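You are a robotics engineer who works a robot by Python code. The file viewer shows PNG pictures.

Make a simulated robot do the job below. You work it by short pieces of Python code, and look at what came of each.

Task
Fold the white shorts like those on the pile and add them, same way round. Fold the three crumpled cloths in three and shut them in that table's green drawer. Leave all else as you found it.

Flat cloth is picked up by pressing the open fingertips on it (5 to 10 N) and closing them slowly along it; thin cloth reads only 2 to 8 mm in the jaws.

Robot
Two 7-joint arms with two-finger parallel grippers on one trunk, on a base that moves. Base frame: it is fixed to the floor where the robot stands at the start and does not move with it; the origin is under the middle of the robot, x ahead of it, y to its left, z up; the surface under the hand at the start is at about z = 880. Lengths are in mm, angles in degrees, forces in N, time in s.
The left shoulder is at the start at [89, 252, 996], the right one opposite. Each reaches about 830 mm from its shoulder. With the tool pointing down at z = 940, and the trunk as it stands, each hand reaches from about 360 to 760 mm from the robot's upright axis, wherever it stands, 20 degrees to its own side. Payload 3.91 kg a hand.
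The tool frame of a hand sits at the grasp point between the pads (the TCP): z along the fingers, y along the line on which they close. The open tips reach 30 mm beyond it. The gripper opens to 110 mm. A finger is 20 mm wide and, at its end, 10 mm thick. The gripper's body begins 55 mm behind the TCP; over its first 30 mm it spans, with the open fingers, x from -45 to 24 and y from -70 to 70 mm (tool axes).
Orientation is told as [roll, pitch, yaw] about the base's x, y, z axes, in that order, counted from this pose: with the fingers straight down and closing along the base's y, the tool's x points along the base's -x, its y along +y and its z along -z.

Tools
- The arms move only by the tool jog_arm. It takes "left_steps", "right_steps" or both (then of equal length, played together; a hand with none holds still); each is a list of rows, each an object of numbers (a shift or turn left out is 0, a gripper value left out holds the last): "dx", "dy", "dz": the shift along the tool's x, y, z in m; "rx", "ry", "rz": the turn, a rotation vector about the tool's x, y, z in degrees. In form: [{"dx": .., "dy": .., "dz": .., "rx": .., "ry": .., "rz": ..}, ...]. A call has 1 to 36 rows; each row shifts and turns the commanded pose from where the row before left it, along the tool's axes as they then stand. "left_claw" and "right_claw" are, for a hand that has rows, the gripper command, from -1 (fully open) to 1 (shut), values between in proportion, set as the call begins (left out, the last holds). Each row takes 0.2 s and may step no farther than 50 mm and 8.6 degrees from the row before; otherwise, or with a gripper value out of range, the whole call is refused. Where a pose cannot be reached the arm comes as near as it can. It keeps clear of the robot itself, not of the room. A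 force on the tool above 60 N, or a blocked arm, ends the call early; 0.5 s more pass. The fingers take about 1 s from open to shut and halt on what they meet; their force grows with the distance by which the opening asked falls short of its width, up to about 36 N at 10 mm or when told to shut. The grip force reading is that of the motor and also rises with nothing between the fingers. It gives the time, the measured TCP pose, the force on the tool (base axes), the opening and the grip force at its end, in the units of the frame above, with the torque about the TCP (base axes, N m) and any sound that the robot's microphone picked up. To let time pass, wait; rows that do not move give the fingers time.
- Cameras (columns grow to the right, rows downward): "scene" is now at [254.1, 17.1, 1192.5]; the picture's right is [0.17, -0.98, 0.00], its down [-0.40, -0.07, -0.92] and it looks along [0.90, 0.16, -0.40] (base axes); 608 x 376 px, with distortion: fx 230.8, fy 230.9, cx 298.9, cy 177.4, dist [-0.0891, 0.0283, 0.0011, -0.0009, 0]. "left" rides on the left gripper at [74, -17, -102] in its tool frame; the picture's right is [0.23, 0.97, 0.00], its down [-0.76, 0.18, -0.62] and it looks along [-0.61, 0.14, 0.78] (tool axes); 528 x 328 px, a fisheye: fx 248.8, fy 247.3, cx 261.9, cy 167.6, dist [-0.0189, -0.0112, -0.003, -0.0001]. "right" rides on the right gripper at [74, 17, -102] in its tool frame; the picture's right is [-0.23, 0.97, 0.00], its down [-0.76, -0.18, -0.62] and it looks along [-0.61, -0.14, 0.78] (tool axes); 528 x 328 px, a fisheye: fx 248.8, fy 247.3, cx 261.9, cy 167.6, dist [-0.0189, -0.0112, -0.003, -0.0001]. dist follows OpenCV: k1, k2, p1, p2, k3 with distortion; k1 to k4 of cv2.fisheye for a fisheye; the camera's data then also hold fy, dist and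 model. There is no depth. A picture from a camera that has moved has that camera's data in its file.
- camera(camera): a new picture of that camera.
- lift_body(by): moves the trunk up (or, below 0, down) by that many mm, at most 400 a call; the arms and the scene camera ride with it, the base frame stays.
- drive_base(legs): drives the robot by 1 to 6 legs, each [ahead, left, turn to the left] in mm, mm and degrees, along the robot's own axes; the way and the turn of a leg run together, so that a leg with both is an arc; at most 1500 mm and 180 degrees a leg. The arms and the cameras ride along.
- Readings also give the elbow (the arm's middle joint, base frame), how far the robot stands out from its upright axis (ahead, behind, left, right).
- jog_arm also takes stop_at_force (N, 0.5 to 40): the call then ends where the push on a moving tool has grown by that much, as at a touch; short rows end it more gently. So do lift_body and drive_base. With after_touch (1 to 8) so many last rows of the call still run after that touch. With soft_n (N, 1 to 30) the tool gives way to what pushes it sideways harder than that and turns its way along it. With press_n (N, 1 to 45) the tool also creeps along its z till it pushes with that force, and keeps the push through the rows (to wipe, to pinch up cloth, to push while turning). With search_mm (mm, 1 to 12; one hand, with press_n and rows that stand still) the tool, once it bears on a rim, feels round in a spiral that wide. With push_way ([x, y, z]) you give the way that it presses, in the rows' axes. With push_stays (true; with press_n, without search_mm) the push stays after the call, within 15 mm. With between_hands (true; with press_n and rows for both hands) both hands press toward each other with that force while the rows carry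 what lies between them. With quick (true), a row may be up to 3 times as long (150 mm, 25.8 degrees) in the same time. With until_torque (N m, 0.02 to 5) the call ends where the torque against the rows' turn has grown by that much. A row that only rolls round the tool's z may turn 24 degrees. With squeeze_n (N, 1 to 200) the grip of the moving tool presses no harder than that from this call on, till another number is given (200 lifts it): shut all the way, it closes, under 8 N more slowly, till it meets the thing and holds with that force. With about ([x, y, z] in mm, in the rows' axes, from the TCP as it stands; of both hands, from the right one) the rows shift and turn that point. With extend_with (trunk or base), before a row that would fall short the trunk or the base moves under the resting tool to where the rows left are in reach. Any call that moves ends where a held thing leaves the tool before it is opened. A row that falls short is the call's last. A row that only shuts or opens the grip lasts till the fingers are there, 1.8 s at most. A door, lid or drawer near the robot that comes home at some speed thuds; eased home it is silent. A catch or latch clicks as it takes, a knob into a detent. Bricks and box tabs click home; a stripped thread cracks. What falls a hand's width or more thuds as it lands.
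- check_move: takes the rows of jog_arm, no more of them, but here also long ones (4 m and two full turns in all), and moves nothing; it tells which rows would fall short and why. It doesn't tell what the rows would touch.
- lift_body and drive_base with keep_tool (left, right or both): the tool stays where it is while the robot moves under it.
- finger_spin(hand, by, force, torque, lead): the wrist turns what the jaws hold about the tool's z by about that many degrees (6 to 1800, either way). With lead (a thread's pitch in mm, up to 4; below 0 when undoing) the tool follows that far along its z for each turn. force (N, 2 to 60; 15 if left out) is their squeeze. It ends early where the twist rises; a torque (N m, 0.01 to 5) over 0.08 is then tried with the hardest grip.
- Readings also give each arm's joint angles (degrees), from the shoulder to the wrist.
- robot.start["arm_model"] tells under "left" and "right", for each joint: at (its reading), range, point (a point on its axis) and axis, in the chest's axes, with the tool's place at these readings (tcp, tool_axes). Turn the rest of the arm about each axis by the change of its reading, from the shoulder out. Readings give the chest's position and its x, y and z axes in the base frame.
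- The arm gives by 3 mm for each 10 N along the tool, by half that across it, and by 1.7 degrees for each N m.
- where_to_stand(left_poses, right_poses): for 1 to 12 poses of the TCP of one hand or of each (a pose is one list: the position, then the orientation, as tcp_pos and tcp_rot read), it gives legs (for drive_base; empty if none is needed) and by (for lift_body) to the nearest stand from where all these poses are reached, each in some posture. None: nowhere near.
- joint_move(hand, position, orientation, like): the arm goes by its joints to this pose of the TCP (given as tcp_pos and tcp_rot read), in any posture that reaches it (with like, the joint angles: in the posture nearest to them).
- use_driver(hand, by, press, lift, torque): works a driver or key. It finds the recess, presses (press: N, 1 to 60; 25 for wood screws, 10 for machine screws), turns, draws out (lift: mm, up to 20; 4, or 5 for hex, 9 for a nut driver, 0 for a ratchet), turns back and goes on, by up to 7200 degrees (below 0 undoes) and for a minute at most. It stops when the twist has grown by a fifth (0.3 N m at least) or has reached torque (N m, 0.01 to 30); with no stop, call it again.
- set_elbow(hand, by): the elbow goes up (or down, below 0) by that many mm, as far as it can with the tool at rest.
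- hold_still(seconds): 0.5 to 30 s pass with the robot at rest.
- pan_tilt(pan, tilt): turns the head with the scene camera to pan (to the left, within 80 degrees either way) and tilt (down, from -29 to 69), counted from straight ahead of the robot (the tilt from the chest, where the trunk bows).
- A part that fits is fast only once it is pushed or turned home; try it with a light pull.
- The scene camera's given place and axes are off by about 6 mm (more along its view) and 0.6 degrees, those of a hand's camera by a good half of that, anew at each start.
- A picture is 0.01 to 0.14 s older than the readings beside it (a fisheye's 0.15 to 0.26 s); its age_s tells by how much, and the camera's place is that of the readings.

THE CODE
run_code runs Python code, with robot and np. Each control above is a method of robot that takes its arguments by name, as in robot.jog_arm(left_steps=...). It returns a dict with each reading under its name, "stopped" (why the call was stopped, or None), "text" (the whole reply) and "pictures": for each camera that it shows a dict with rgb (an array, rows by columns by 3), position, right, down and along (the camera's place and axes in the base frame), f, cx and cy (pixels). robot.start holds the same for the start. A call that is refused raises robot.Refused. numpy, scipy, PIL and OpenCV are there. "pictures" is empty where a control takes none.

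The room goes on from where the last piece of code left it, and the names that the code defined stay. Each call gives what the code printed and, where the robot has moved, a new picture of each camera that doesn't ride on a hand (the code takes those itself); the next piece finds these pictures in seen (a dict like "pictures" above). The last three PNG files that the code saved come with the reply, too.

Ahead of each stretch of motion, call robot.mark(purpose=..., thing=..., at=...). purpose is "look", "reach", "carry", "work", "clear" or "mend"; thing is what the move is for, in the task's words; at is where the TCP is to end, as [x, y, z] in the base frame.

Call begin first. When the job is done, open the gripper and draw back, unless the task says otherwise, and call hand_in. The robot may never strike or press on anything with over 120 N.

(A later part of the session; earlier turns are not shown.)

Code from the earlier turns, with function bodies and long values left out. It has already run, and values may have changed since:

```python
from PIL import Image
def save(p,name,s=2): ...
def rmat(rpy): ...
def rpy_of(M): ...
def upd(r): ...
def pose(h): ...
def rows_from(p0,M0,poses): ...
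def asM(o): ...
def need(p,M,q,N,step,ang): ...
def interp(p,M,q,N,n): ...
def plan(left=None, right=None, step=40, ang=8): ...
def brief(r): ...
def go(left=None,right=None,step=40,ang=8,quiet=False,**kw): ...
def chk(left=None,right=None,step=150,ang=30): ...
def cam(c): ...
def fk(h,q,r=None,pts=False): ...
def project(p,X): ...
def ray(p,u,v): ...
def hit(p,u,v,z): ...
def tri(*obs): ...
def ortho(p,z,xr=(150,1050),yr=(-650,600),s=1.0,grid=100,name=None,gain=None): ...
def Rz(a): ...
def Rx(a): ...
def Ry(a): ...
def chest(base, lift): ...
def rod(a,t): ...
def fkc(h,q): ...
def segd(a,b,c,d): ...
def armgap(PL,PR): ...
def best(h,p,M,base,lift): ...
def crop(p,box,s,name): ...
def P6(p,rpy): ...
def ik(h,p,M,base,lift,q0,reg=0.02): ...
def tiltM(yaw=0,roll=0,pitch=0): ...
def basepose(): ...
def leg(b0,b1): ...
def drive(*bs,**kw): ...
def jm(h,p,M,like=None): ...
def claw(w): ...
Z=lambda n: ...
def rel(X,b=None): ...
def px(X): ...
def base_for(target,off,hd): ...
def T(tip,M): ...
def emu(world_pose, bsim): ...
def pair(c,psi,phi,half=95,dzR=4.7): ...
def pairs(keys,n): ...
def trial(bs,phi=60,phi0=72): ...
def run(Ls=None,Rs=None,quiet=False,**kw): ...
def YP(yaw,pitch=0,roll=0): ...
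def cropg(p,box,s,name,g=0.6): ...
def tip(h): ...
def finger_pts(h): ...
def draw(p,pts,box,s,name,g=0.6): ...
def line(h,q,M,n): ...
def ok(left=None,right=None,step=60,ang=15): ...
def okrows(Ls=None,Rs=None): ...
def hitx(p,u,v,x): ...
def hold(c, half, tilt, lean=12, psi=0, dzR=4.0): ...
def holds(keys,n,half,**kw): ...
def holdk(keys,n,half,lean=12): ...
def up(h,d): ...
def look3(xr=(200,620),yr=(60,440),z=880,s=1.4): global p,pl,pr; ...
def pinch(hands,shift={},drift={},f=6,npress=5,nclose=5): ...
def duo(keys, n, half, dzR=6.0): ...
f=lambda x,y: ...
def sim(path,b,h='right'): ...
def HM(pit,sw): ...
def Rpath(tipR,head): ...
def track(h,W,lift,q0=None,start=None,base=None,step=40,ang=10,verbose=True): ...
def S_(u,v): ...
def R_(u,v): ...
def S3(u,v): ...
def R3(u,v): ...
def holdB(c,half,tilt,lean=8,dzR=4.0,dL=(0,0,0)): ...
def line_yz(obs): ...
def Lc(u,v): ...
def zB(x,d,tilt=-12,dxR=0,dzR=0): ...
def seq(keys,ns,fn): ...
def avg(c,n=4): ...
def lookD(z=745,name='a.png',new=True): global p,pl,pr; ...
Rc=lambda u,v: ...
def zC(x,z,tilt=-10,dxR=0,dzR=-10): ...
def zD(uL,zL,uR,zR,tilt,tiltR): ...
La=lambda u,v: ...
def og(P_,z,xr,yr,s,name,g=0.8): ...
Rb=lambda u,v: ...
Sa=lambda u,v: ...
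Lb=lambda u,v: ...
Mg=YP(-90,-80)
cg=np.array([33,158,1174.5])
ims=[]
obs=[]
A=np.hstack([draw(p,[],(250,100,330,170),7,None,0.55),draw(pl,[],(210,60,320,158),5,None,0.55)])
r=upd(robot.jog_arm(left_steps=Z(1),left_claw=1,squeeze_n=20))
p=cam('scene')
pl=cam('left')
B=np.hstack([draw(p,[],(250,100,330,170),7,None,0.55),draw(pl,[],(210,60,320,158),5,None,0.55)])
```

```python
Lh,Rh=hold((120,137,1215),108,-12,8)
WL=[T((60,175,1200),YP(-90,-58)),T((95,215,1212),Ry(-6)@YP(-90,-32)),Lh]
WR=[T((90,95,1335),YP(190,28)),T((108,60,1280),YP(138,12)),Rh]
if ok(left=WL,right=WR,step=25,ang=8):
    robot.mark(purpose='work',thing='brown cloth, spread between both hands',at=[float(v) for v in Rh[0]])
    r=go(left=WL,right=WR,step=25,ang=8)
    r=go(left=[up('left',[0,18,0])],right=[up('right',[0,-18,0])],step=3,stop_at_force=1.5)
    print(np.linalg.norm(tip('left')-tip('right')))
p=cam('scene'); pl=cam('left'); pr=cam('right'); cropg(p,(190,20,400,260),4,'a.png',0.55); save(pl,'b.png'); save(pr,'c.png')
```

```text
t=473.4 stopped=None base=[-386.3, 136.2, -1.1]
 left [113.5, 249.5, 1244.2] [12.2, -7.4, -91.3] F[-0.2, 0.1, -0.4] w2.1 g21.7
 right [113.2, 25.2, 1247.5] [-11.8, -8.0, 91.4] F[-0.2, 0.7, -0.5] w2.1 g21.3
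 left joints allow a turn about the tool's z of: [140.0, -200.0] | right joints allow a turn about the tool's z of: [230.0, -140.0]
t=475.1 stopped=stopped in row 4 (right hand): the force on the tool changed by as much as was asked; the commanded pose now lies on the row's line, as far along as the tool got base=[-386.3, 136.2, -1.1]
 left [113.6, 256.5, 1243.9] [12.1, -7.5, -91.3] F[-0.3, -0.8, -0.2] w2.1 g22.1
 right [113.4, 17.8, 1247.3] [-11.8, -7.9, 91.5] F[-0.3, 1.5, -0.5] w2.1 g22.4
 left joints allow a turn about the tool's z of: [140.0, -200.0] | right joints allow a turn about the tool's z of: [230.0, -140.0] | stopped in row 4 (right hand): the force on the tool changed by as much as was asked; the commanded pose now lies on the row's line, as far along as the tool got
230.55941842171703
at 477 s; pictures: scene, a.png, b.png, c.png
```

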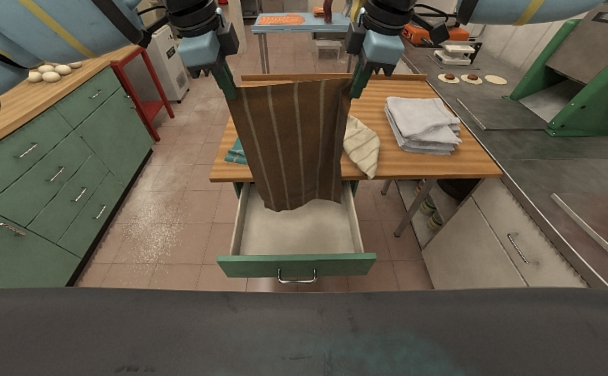

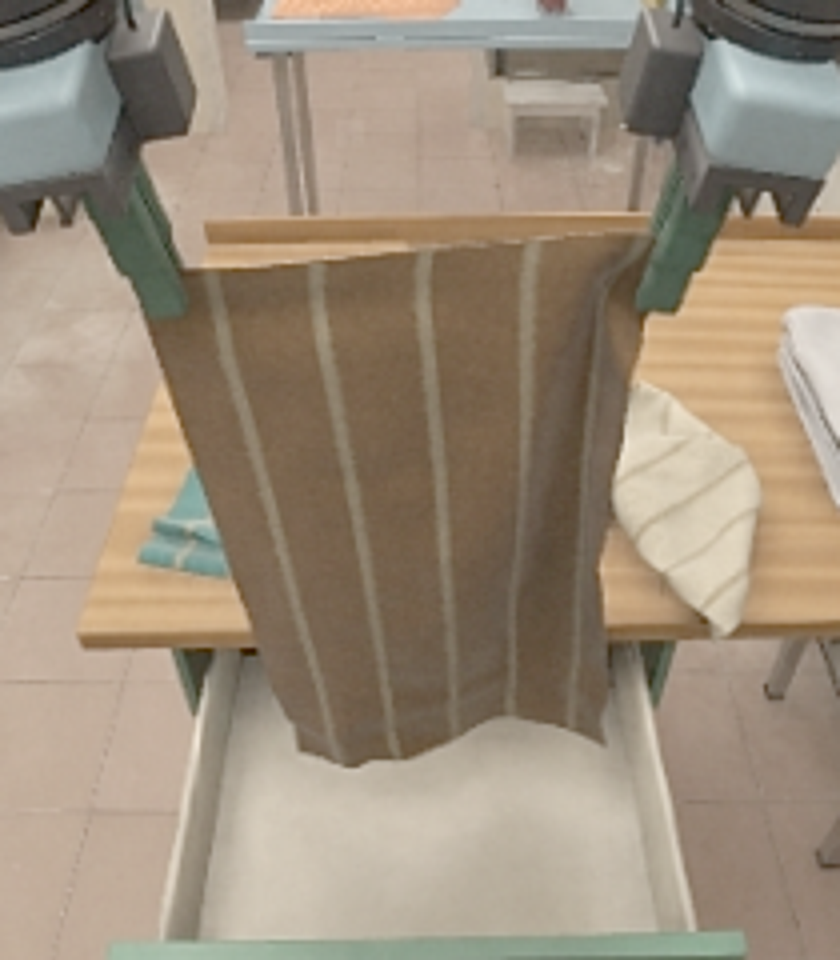

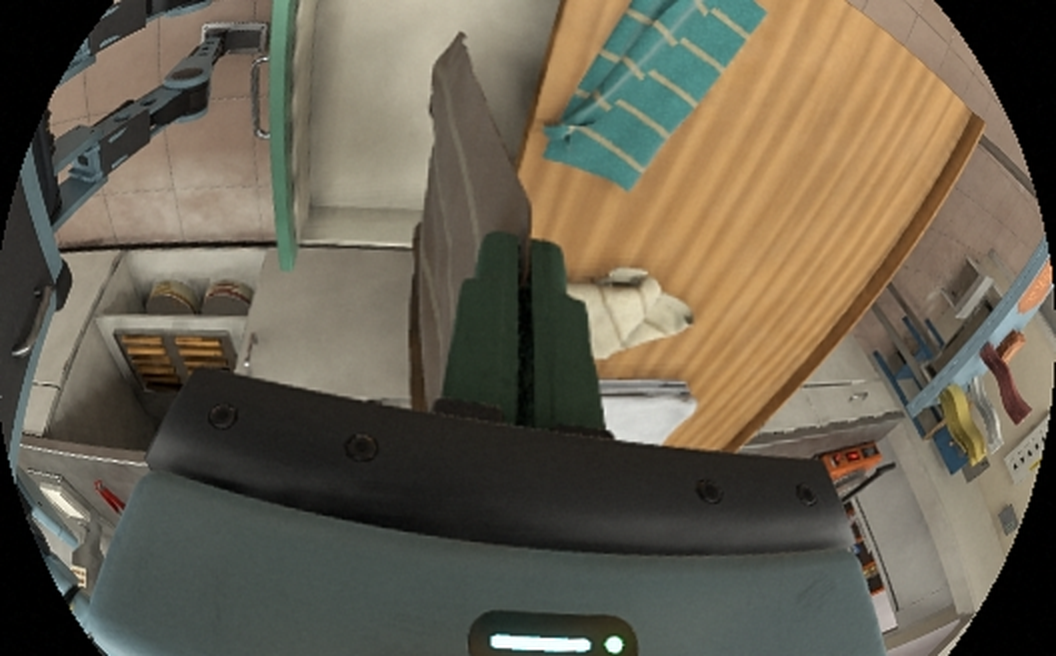

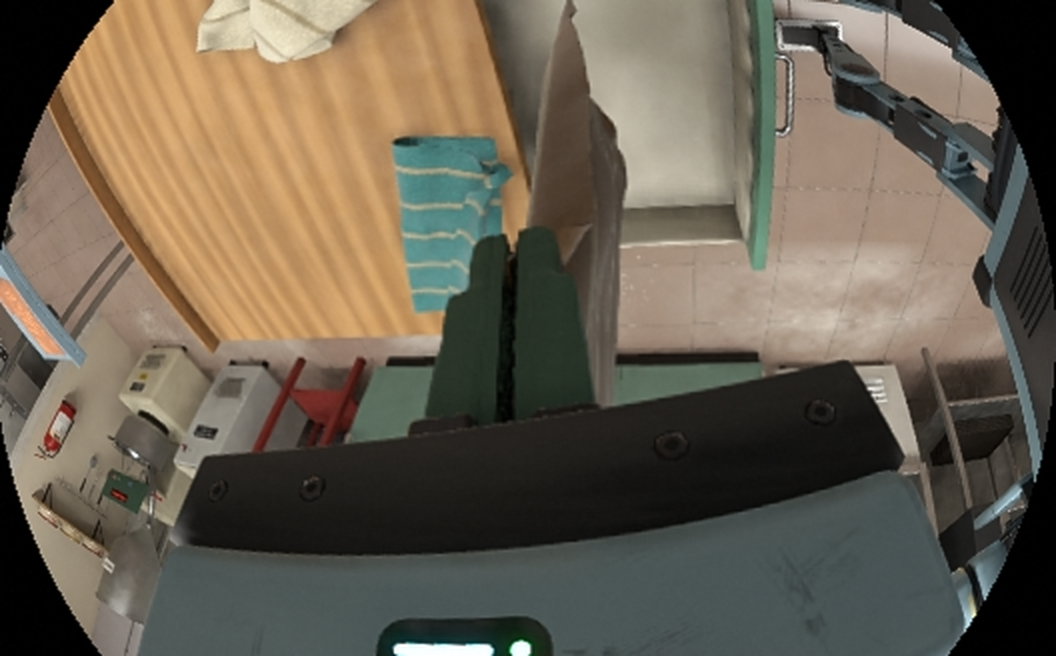

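```python
Sa=lambda u,v:(p,190+u/4-.5,20+v/4-.5)
print('left bottom',tri(Sa(297,752),(pl,231,16)))
print('right bottom',tri(Sa(606,745),(pr,286,0)))
for nm,u,v in (('topL',213,268),('topR',640,234),('tipL',168,316),('tipR',660,310)): print(nm,hitx(*Sa(u,v),116))
print(tip('left'),tip('right'))
```

```text
left bottom (array([131.85113846, 236.80994558, 826.91395237]), [np.float64(0.5), np.float64(0.5)])
right bottom (array([131.41888972,  -1.04382627, 835.9131616 ]), [np.float64(5.9), np.float64(5.9)])
topL [ 116.          228.9116551  1234.21645475]
topR [ 116.           35.70089984 1248.71390433]
tipL [ 116.          254.41218588 1210.6638637 ]
tipR [ 116.           20.35901132 1211.28524884]
[ 119.80007324  252.52952523 1214.81745503] [ 119.4271239    21.99540889 1218.21267765]
at 477 s; pictures: none, as the robot has not moved
```

```python
def zE(x,z,tilt,dzR=-7,yc=139,half=114.5,lean=6):
    return hold((x,yc,z),half,tilt,lean,0,dzR)
L0,R0_=zE(190,1142,-15)
Ls=line('left',*L0,4); Rs=line('right',*R0_,4)
L2,R2=seq([(190,1142,-15),(125,1113,-10),(50,1056,-3),(10,1000,2)],[3,3,3],zE)
if okrows(Ls+L2,Rs+R2):
    robot.mark(purpose='work',thing='brown cloth, fold in three in the drawer',at=[float(v) for v in L2[-1][0]])
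    r=run(Ls+L2,Rs+R2)
lookD(); cropg(p,(215,150,375,290),6,'b.png',0.55)
```

```text
t=480.2 stopped=None base=[-386.3, 136.2, -1.1]
 left [11.0, 257.0, 1030.3] [-1.8, -6.0, -89.9] F[-0.1, 0.3, -0.1] w2.1 g22.0
 right [12.2, 20.7, 1023.2] [1.6, -6.0, 89.8] F[-0.1, 0.4, 0.0] w2.1 g21.6
 left joints allow a turn about the tool's z of: [150.0, -180.0] | right joints allow a turn about the tool's z of: [200.0, -150.0]
at 481 s; pictures: scene, a.png, b.png
```

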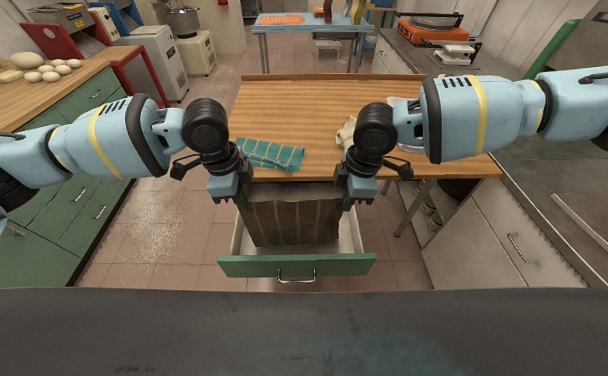

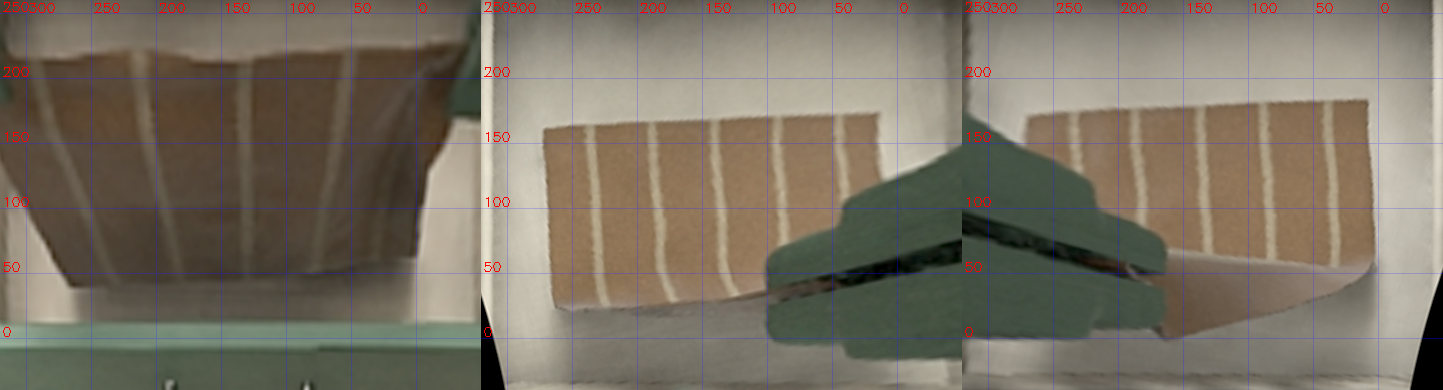

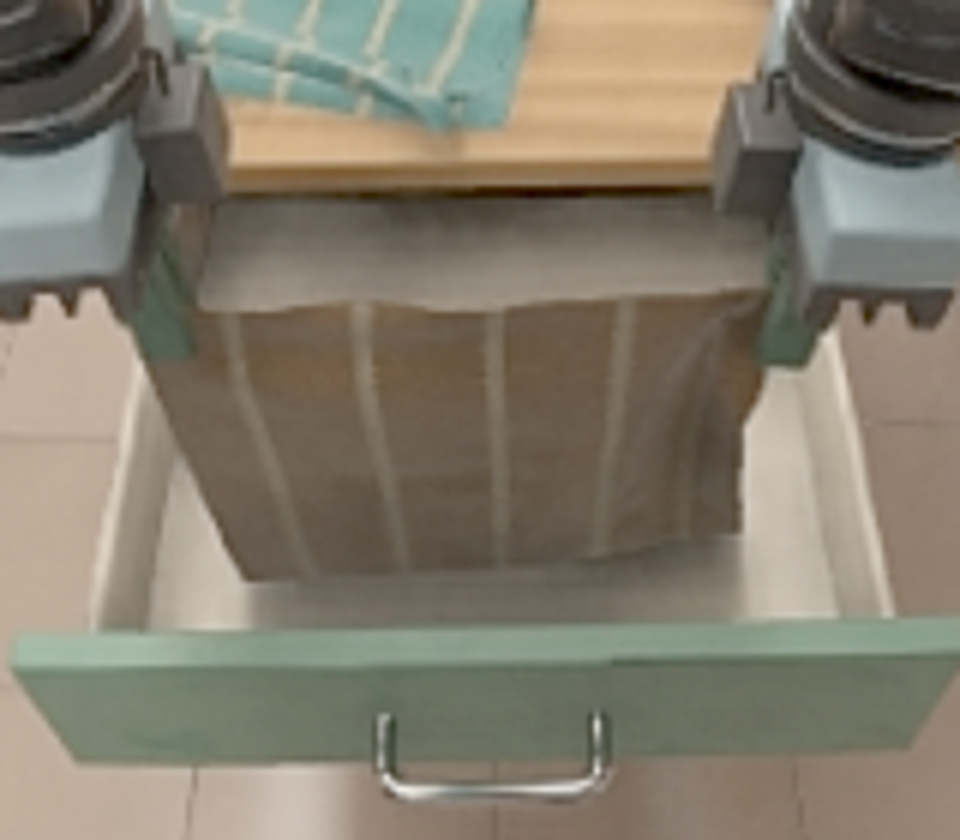

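```python
F0=np.array([172,140.]); hd=2.5
def zF(u,z,tilt,dzR=-7,half=114,lean=6,duR=0):
    U=np.array([np.cos(np.radians(hd)),np.sin(np.radians(hd))]); c=F0+u*U
    a_,b_=hold((*c,z),half,tilt,lean,hd,dzR); return a_,(b_[0]+np.r_[duR*U,0],b_[1])
Ls,Rs=seq([(-162,1000,2),(-130,1001,-3),(-66,938,-9),(0,872,-14)],[2,3,3],zF)
if okrows(Ls,Rs): r=run(Ls,Rs)
lookD(); cropg(p,(215,150,375,290),6,'b.png',0.55); cropg(pr,(100,0,400,220),4,'c.png',0.6)
```

```text
t=483.9 stopped=None base=[-386.3, 136.2, -1.1]
 left [159.5, 256.3, 899.5] [13.7, -6.2, -88.9] F[-0.1, -0.1, -0.4] w2.1 g21.8
 right [169.8, 22.0, 892.3] [-14.0, -5.9, 93.9] F[-0.1, 0.4, -0.4] w2.1 g21.8
 left joints allow a turn about the tool's z of: [140.0, -250.0] | right joints allow a turn about the tool's z of: [200.0, -130.0]
at 484 s; pictures: scene, a.png, b.png, c.png
```

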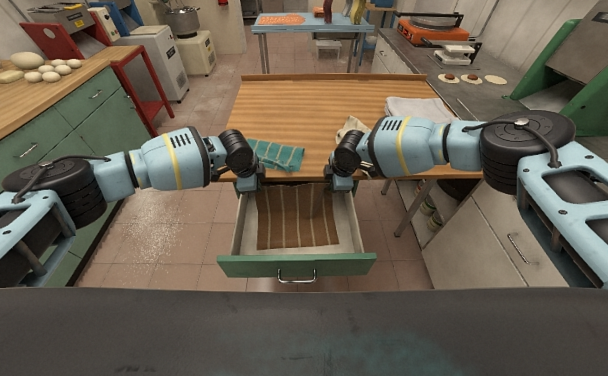

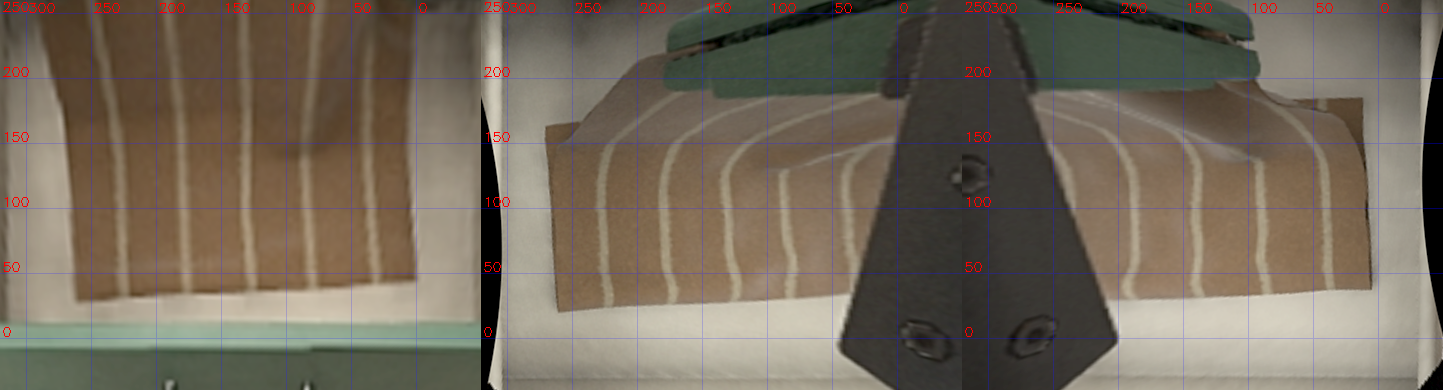

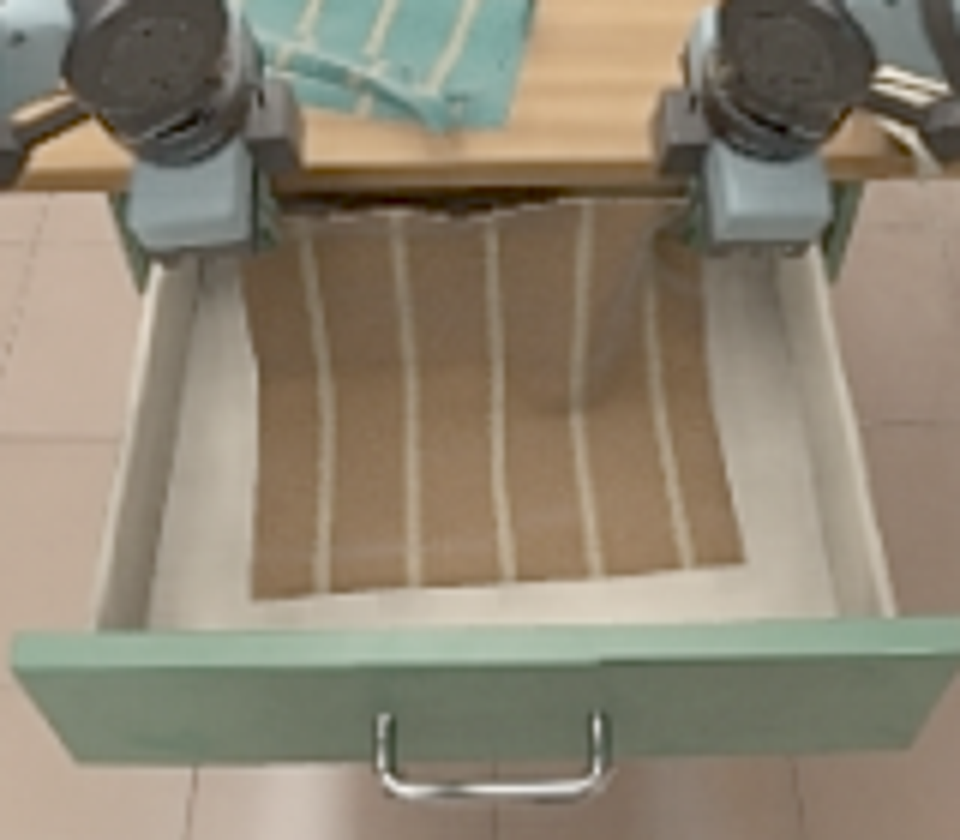

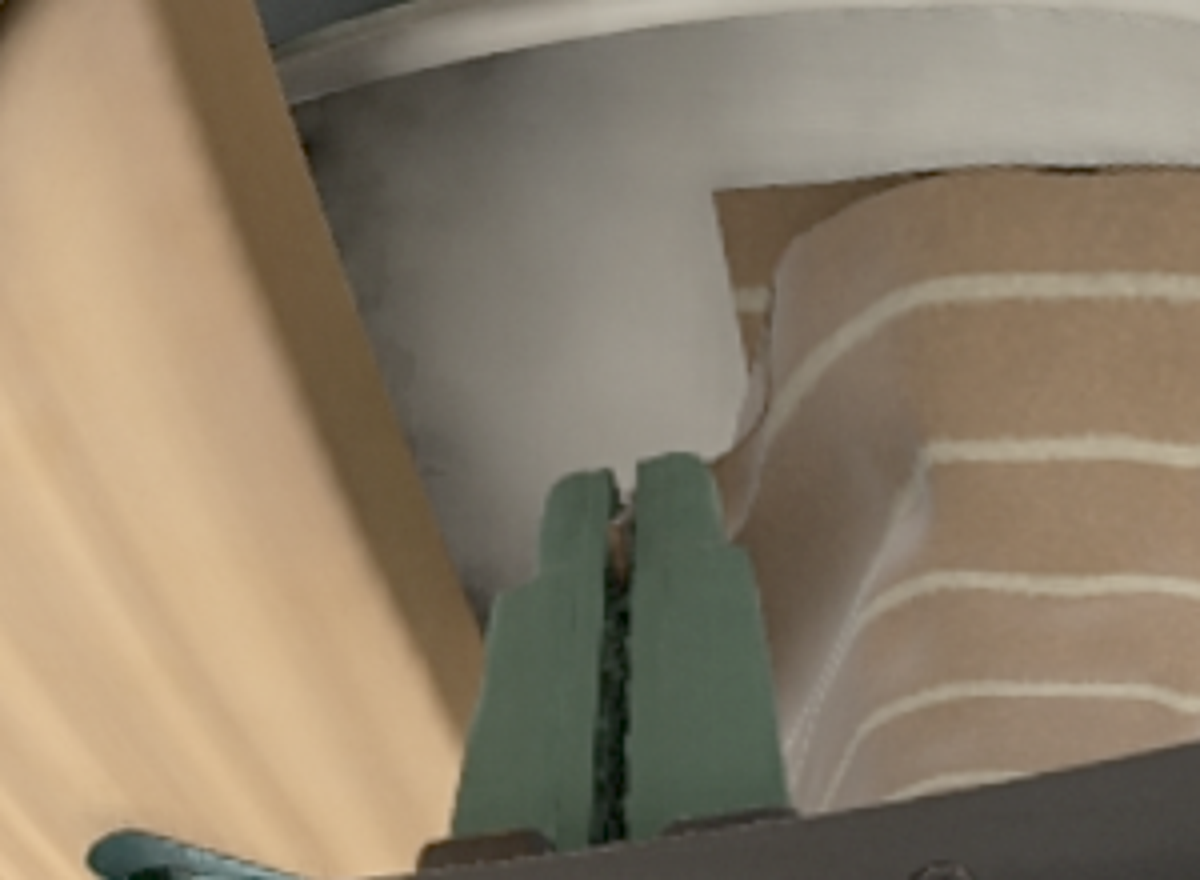

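```python
def zF2(u,z,tilt,dzR,duR): return zF(u,z,tilt,dzR,113,6,duR)
Ls,Rs=seq([(0,872,-14,-7,0),(-36,848,-15,-6,2),(-72,814,-16,-3,5),(-104,777,-16,1,9)],[2,2,2],zF2)
if okrows(Ls,Rs): r=run(Ls,Rs)
lookD(z=755); cropg(pl,(100,0,400,220),4,'b.png',0.6); cropg(pr,(100,0,400,220),4,'c.png',0.6)
```

```text
t=485.7 stopped=None base=[-386.3, 136.2, -1.1]
 left [55.1, 251.5, 806.8] [16.4, -5.6, -89.2] F[0.0, -0.1, -0.3] w2.1 g21.5
 right [73.9, 19.5, 807.6] [-15.9, -5.6, 94.0] F[0.0, 0.3, -0.2] w2.1 g21.2
 left joints allow a turn about the tool's z of: [190.0, -240.0] | right joints allow a turn about the tool's z of: [250.0, -180.0]
at 486 s; pictures: scene, a.png, b.png, c.png
```

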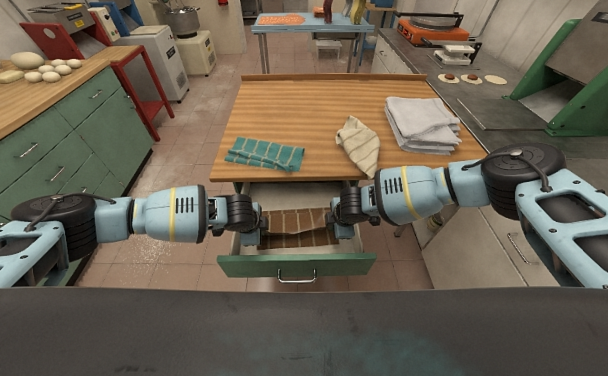

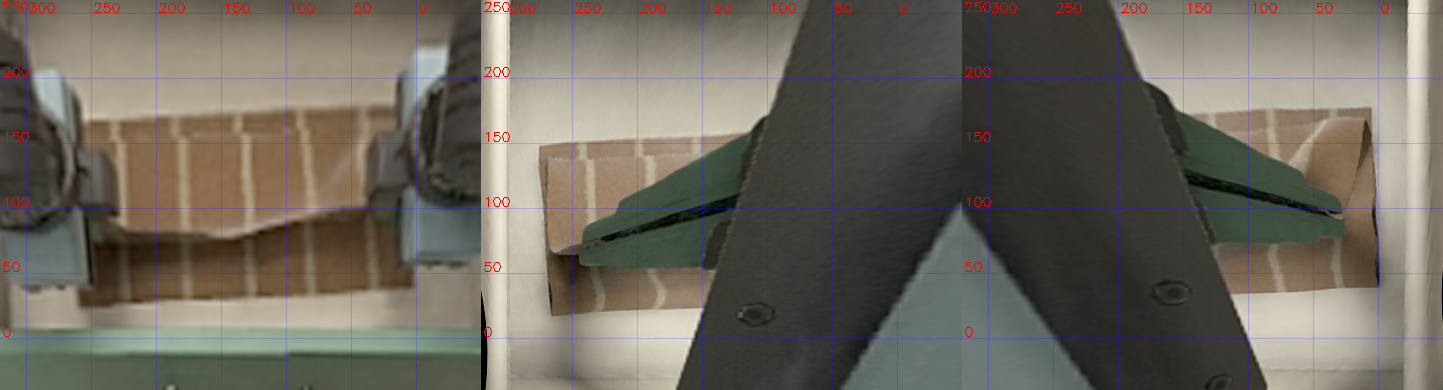

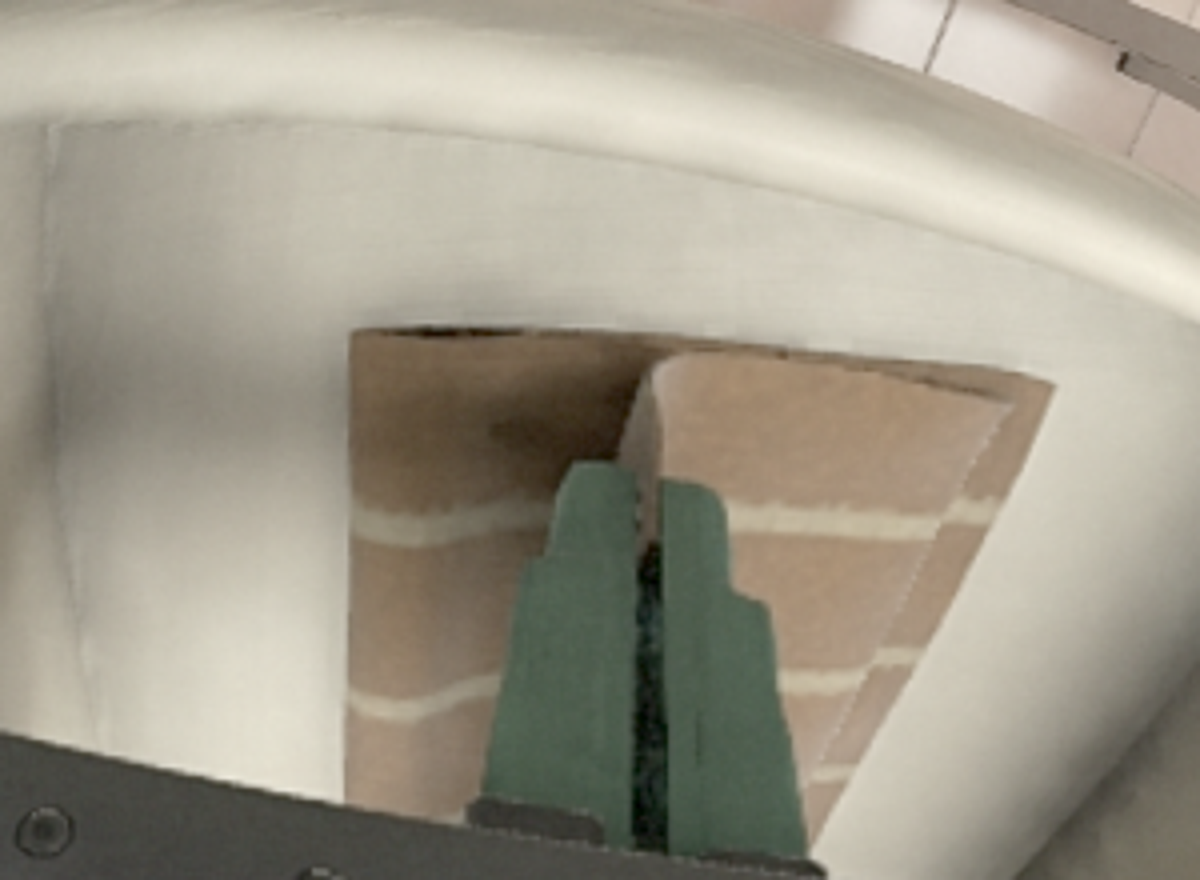

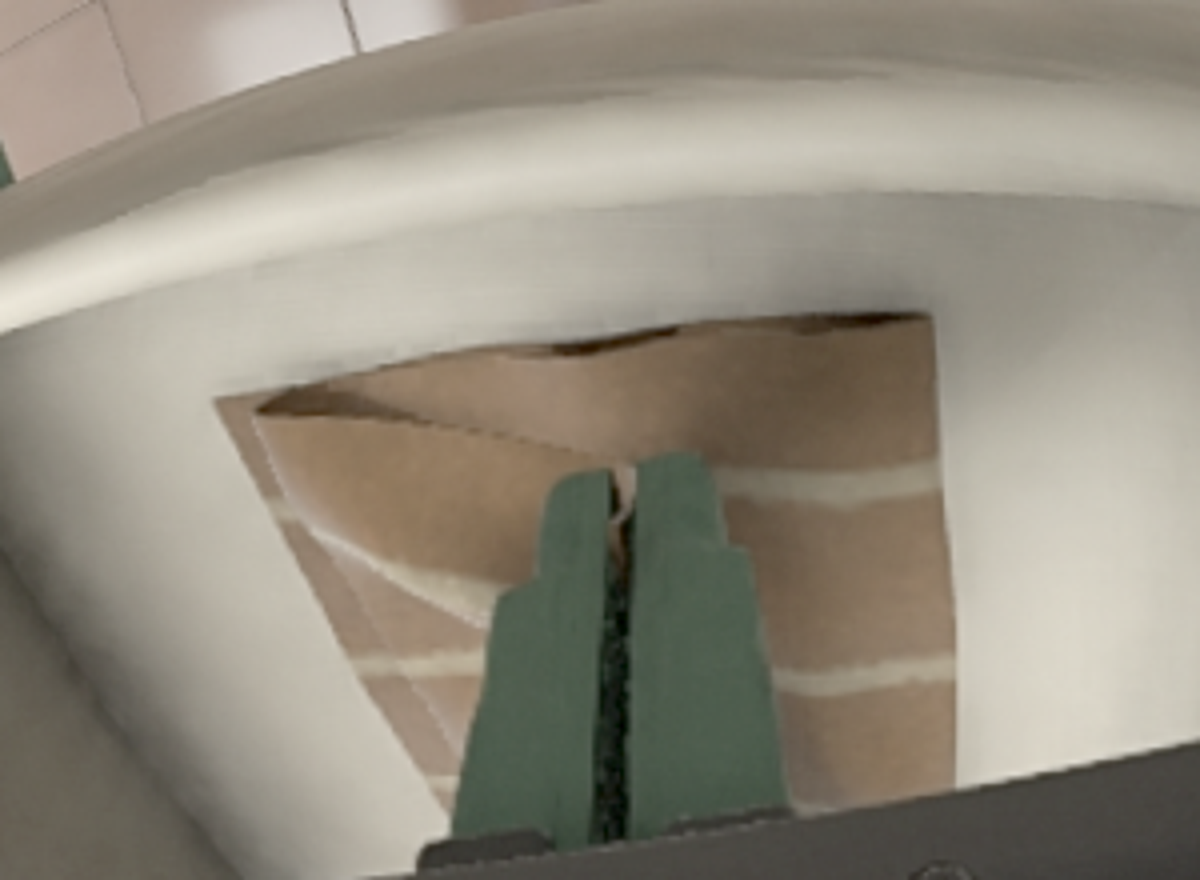

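```python
robot.mark(purpose='clear',thing='brown cloth',at=[float(v) for v in zF2(-135,900,0,1,9)[0][0]])
Ls,Rs=seq([(-104,777,-16,1,9),(-110,778,-10,1,9),(-124,778,-3,1,9),(-140,778,0,1,9)],[2,2,2],zF2)
L2,R2=seq([(-140,778,0,1,9),(-146,800,0,1,9),(-125,900,-3,1,9)],[1,3],zF2)
if okrows(Ls+L2,Rs+R2):
    r=run(Ls,Rs,left_claw=claw(30),right_claw=claw(30),quiet=True)
    r=run(L2,R2)
lookD(z=755); cropg(pl,(100,0,400,220),4,'b.png',0.6); cropg(pr,(100,0,400,220),4,'c.png',0.6)
```

```text
t=489.8 stopped=None base=[-386.3, 136.2, -1.1]
 left [40.7, 250.2, 929.3] [3.1, -6.1, -87.7] F[-0.1, 0.2, -0.1] w30.0 g0.1
 right [59.7, 19.3, 930.6] [-2.9, -5.5, 92.7] F[-0.2, 0.5, -0.5] w30.0 g0.0
 left joints allow a turn about the tool's z of: [160.0, -210.0] | right joints allow a turn about the tool's z of: [190.0, -140.0]
at 490 s; pictures: scene, a.png, b.png, c.png
```

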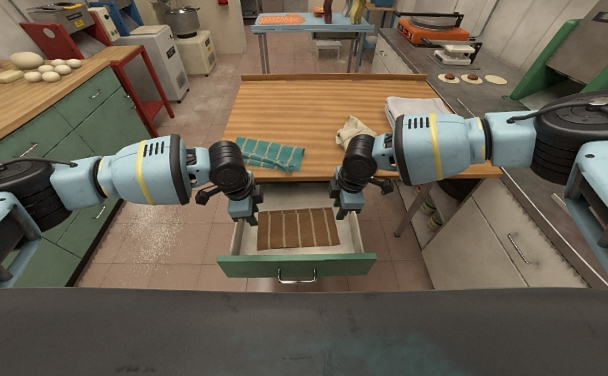

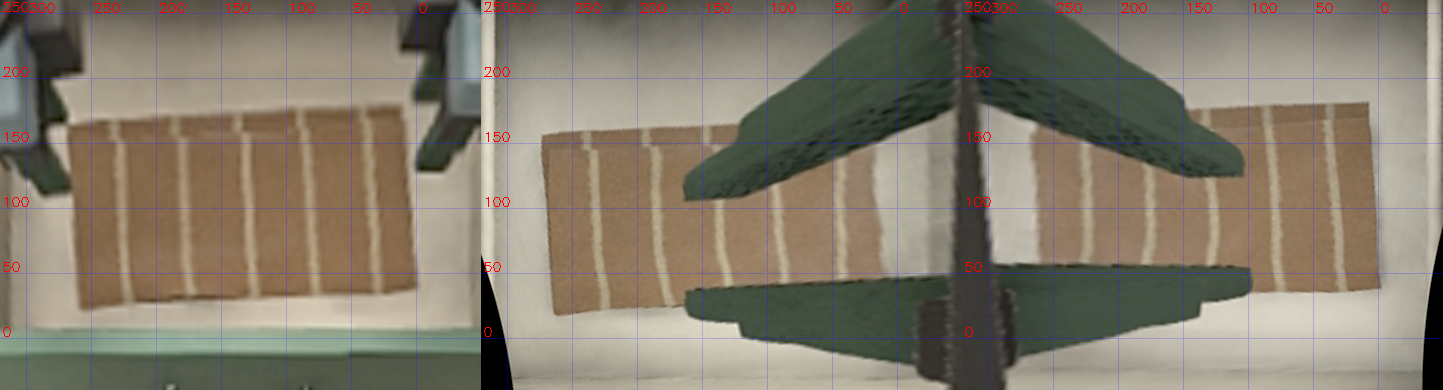

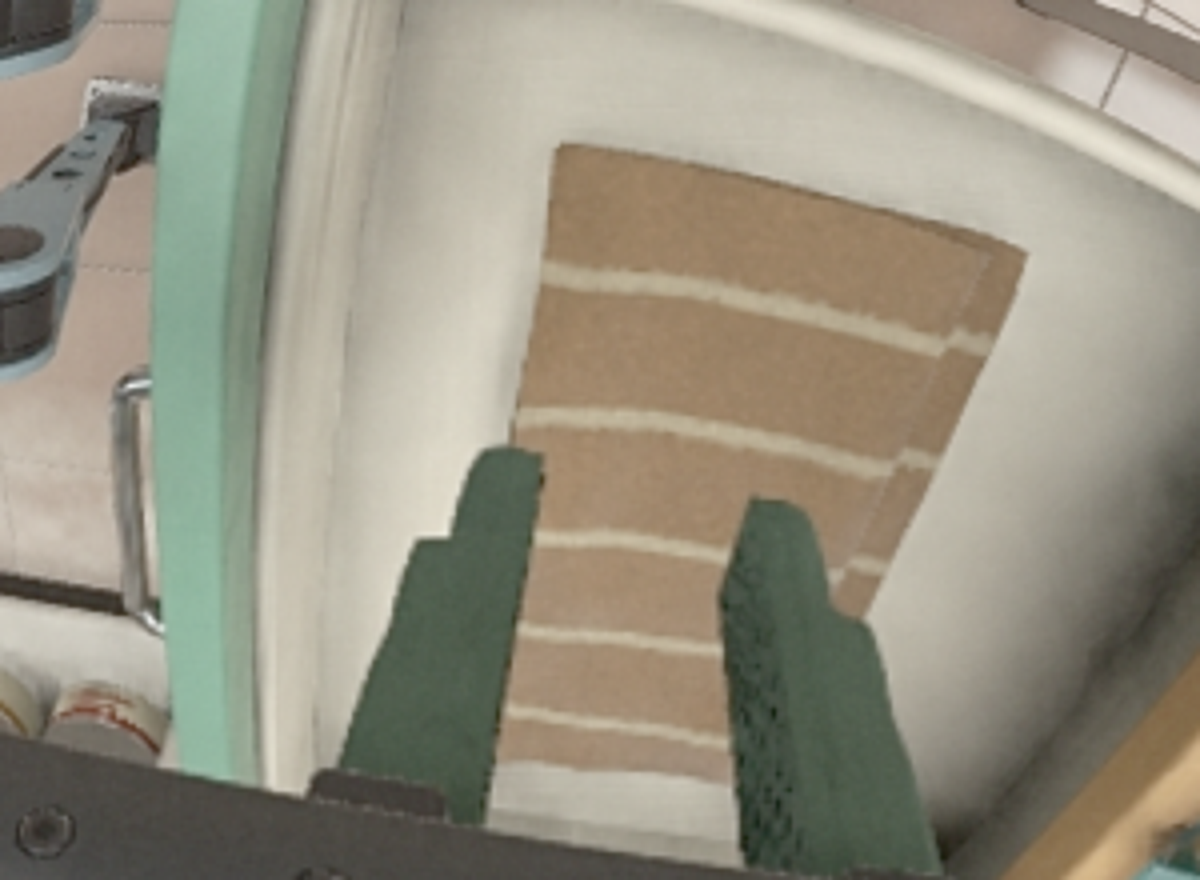

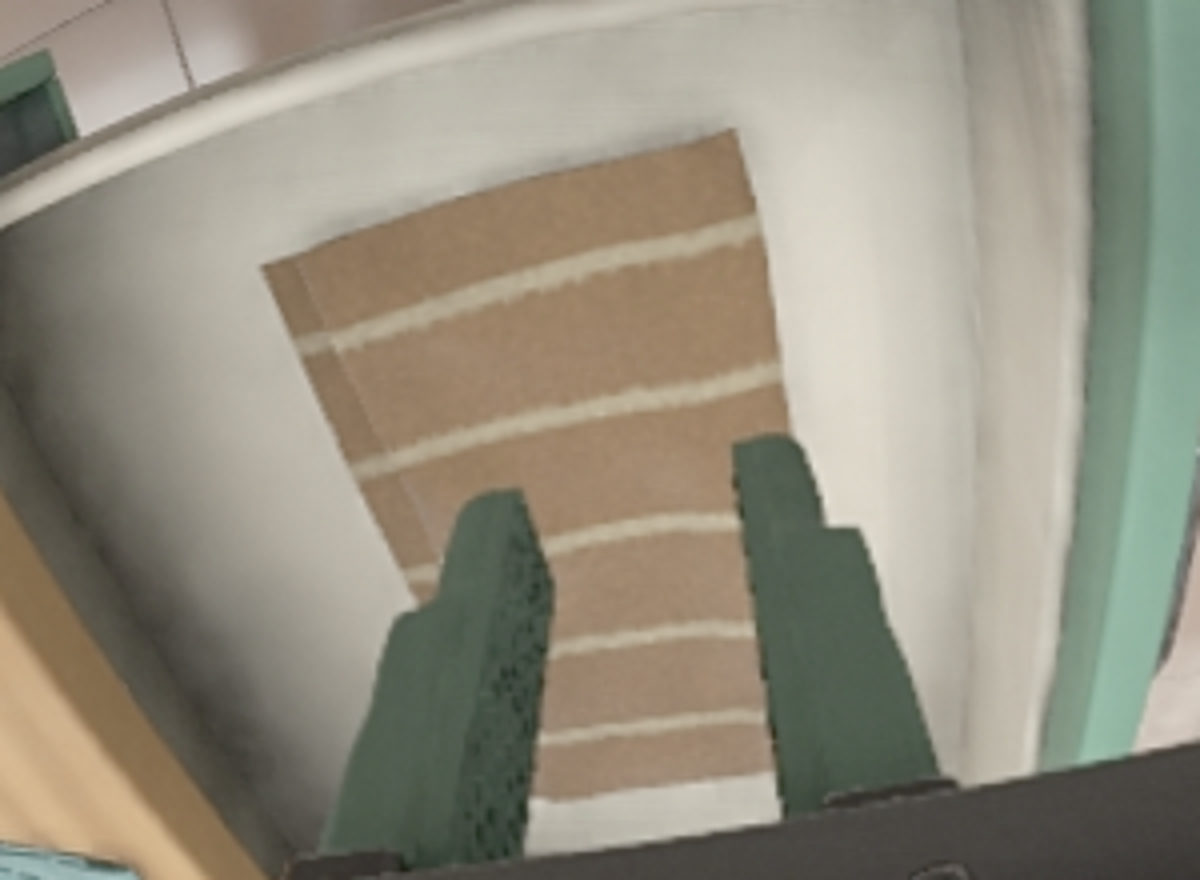

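```python
cropg(p,(320,105,400,190),10,'c.png',0.9)
print([hit(p,371,178,z).round() for z in (860,876,890)])
Mc=Ry(-65)@YP(90,12)
W=[T((85,-25,925),Ry(-30)@YP(90,0)),T((135,-88,912),Mc)]
if ok(right=W+[T((215,-105,880),Mc)]):
    robot.mark(purpose='reach',thing='cream cloth, corner at the table edge',at=[float(v) for v in W[-1][0]])
    r=go(right=W,step=25,ang=8,right_claw=claw(36))
p=avg('scene',3); pr=cam('right'); cropg(p,(320,105,400,190),10,'a.png',0.9); cropg(pr,(150,0,400,220),4,'b.png',0.8)
```

```text
[array([ 221., -117.,  860.]), array([ 207., -110.,  876.]), array([ 194., -103.,  890.])]
t=492.2 stopped=None base=[-386.3, 136.2, -1.1]
 left [40.5, 250.1, 929.6] [3.1, -6.1, -87.7] F[-0.3, 0.3, 0.0] w30.0 g0.0
 right [107.8, -81.5, 923.6] [-65.5, 5.0, 79.2] F[-0.4, 0.6, -0.9] w35.9 g0.1
 right joints allow a turn about the tool's z of: [240.0, -220.0]
at 492 s; pictures: scene, c.png, a.png, b.png
```

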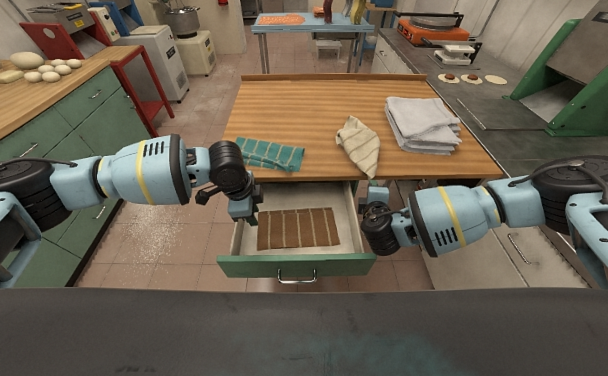

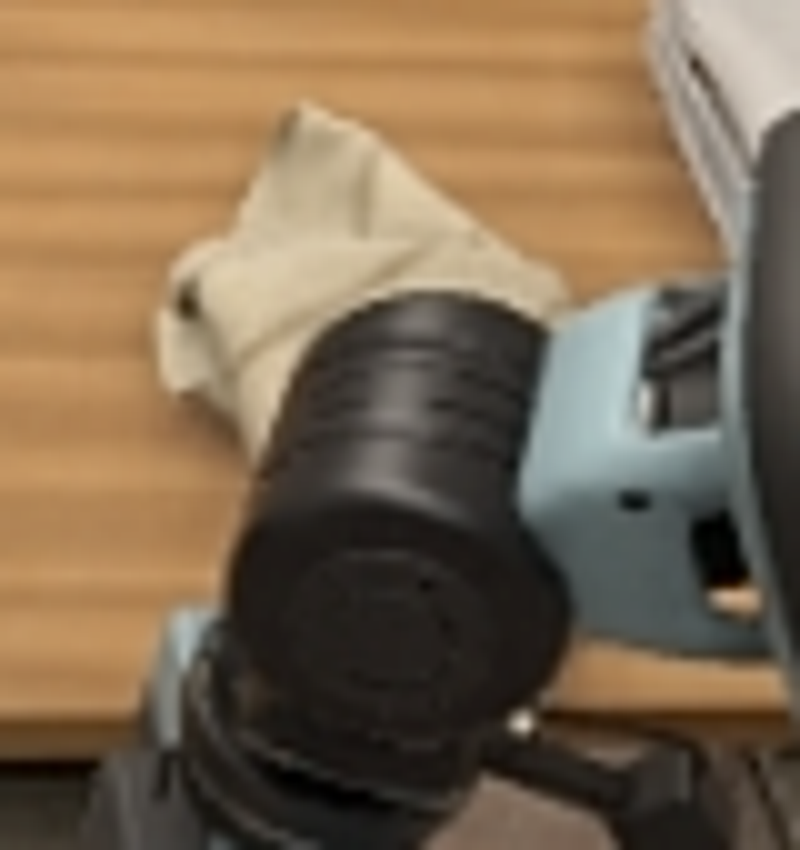

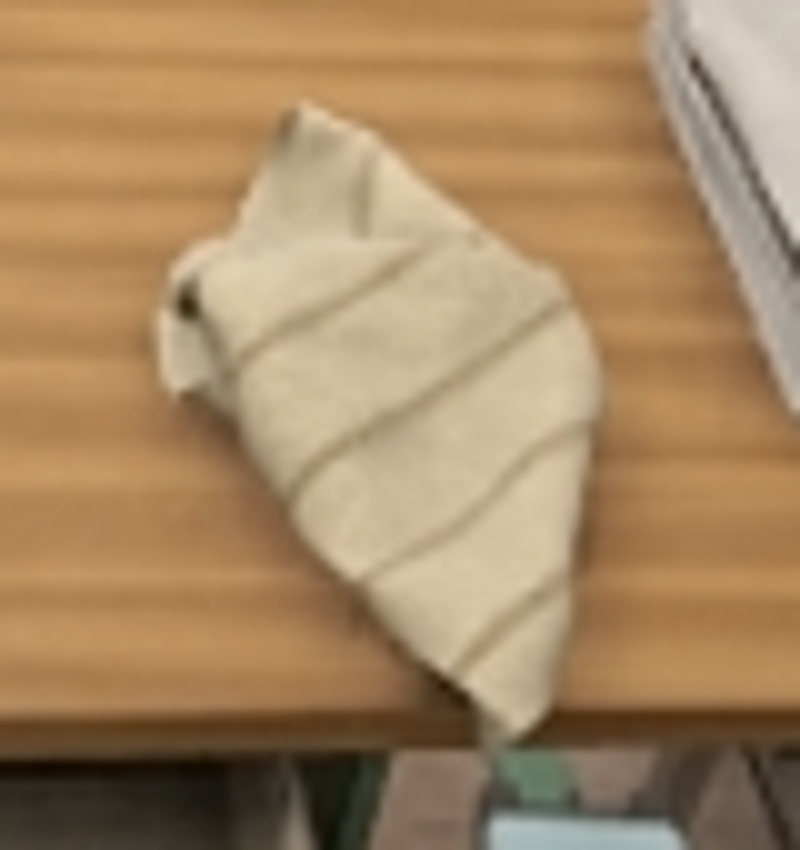

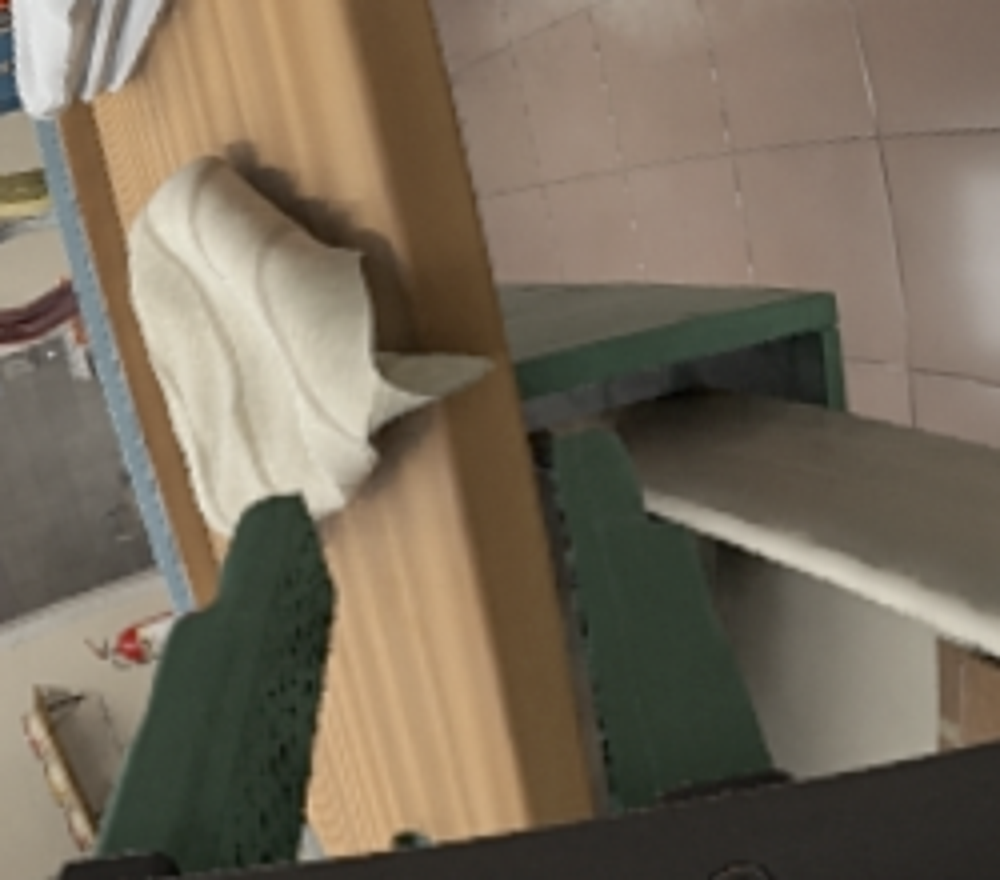

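```python
pr=avg('right',4); p=avg('scene',5)
im=draw(pr,[],(205,45,295,135),10,None,1.0); im=np.rot90(im,-1)
Image.fromarray(np.hstack([im,draw(p,[],(352,155,388,191),25,None,0.9)])).save('a.png')
Sa=lambda u,v:(p,320+u/10-.5,105+v/10-.5); Rb=lambda u,v:(pr,150+u/4-.5,v/4-.5)
print('tip',tri(Sa(490,757),Rb(495,363)))
print('lip R',tri(Sa(550,715),Rb(360,252)))
print('lip mid',tri(Sa(510,738),Rb(380,385)))
print('lip L',tri(Sa(455,680),Rb(377,460)))
print('edge',hit(*Rb(455,440),880),hitx(*Rb(455,440),218), pr['position'])
```

```text
tip (array([200.07398883, -99.92540718, 871.52890006]), [np.float64(1.2), np.float64(1.2)])
lip R (array([ 208.74516807, -124.86913842,  887.98374294]), [np.float64(6.6), np.float64(6.6)])
lip mid (array([ 187.50308791, -100.78070149,  899.01272536]), [np.float64(3.1), np.float64(3.1)])
lip L (array([207.96099764, -84.25891143, 900.58381894]), [np.float64(0.5), np.float64(0.5)])
edge [211.181053   -82.00581062 880.        ] [218.         -80.38774331 877.58057013] [  -3.3 -132.9  956.1]
at 492 s; pictures: a.png
```

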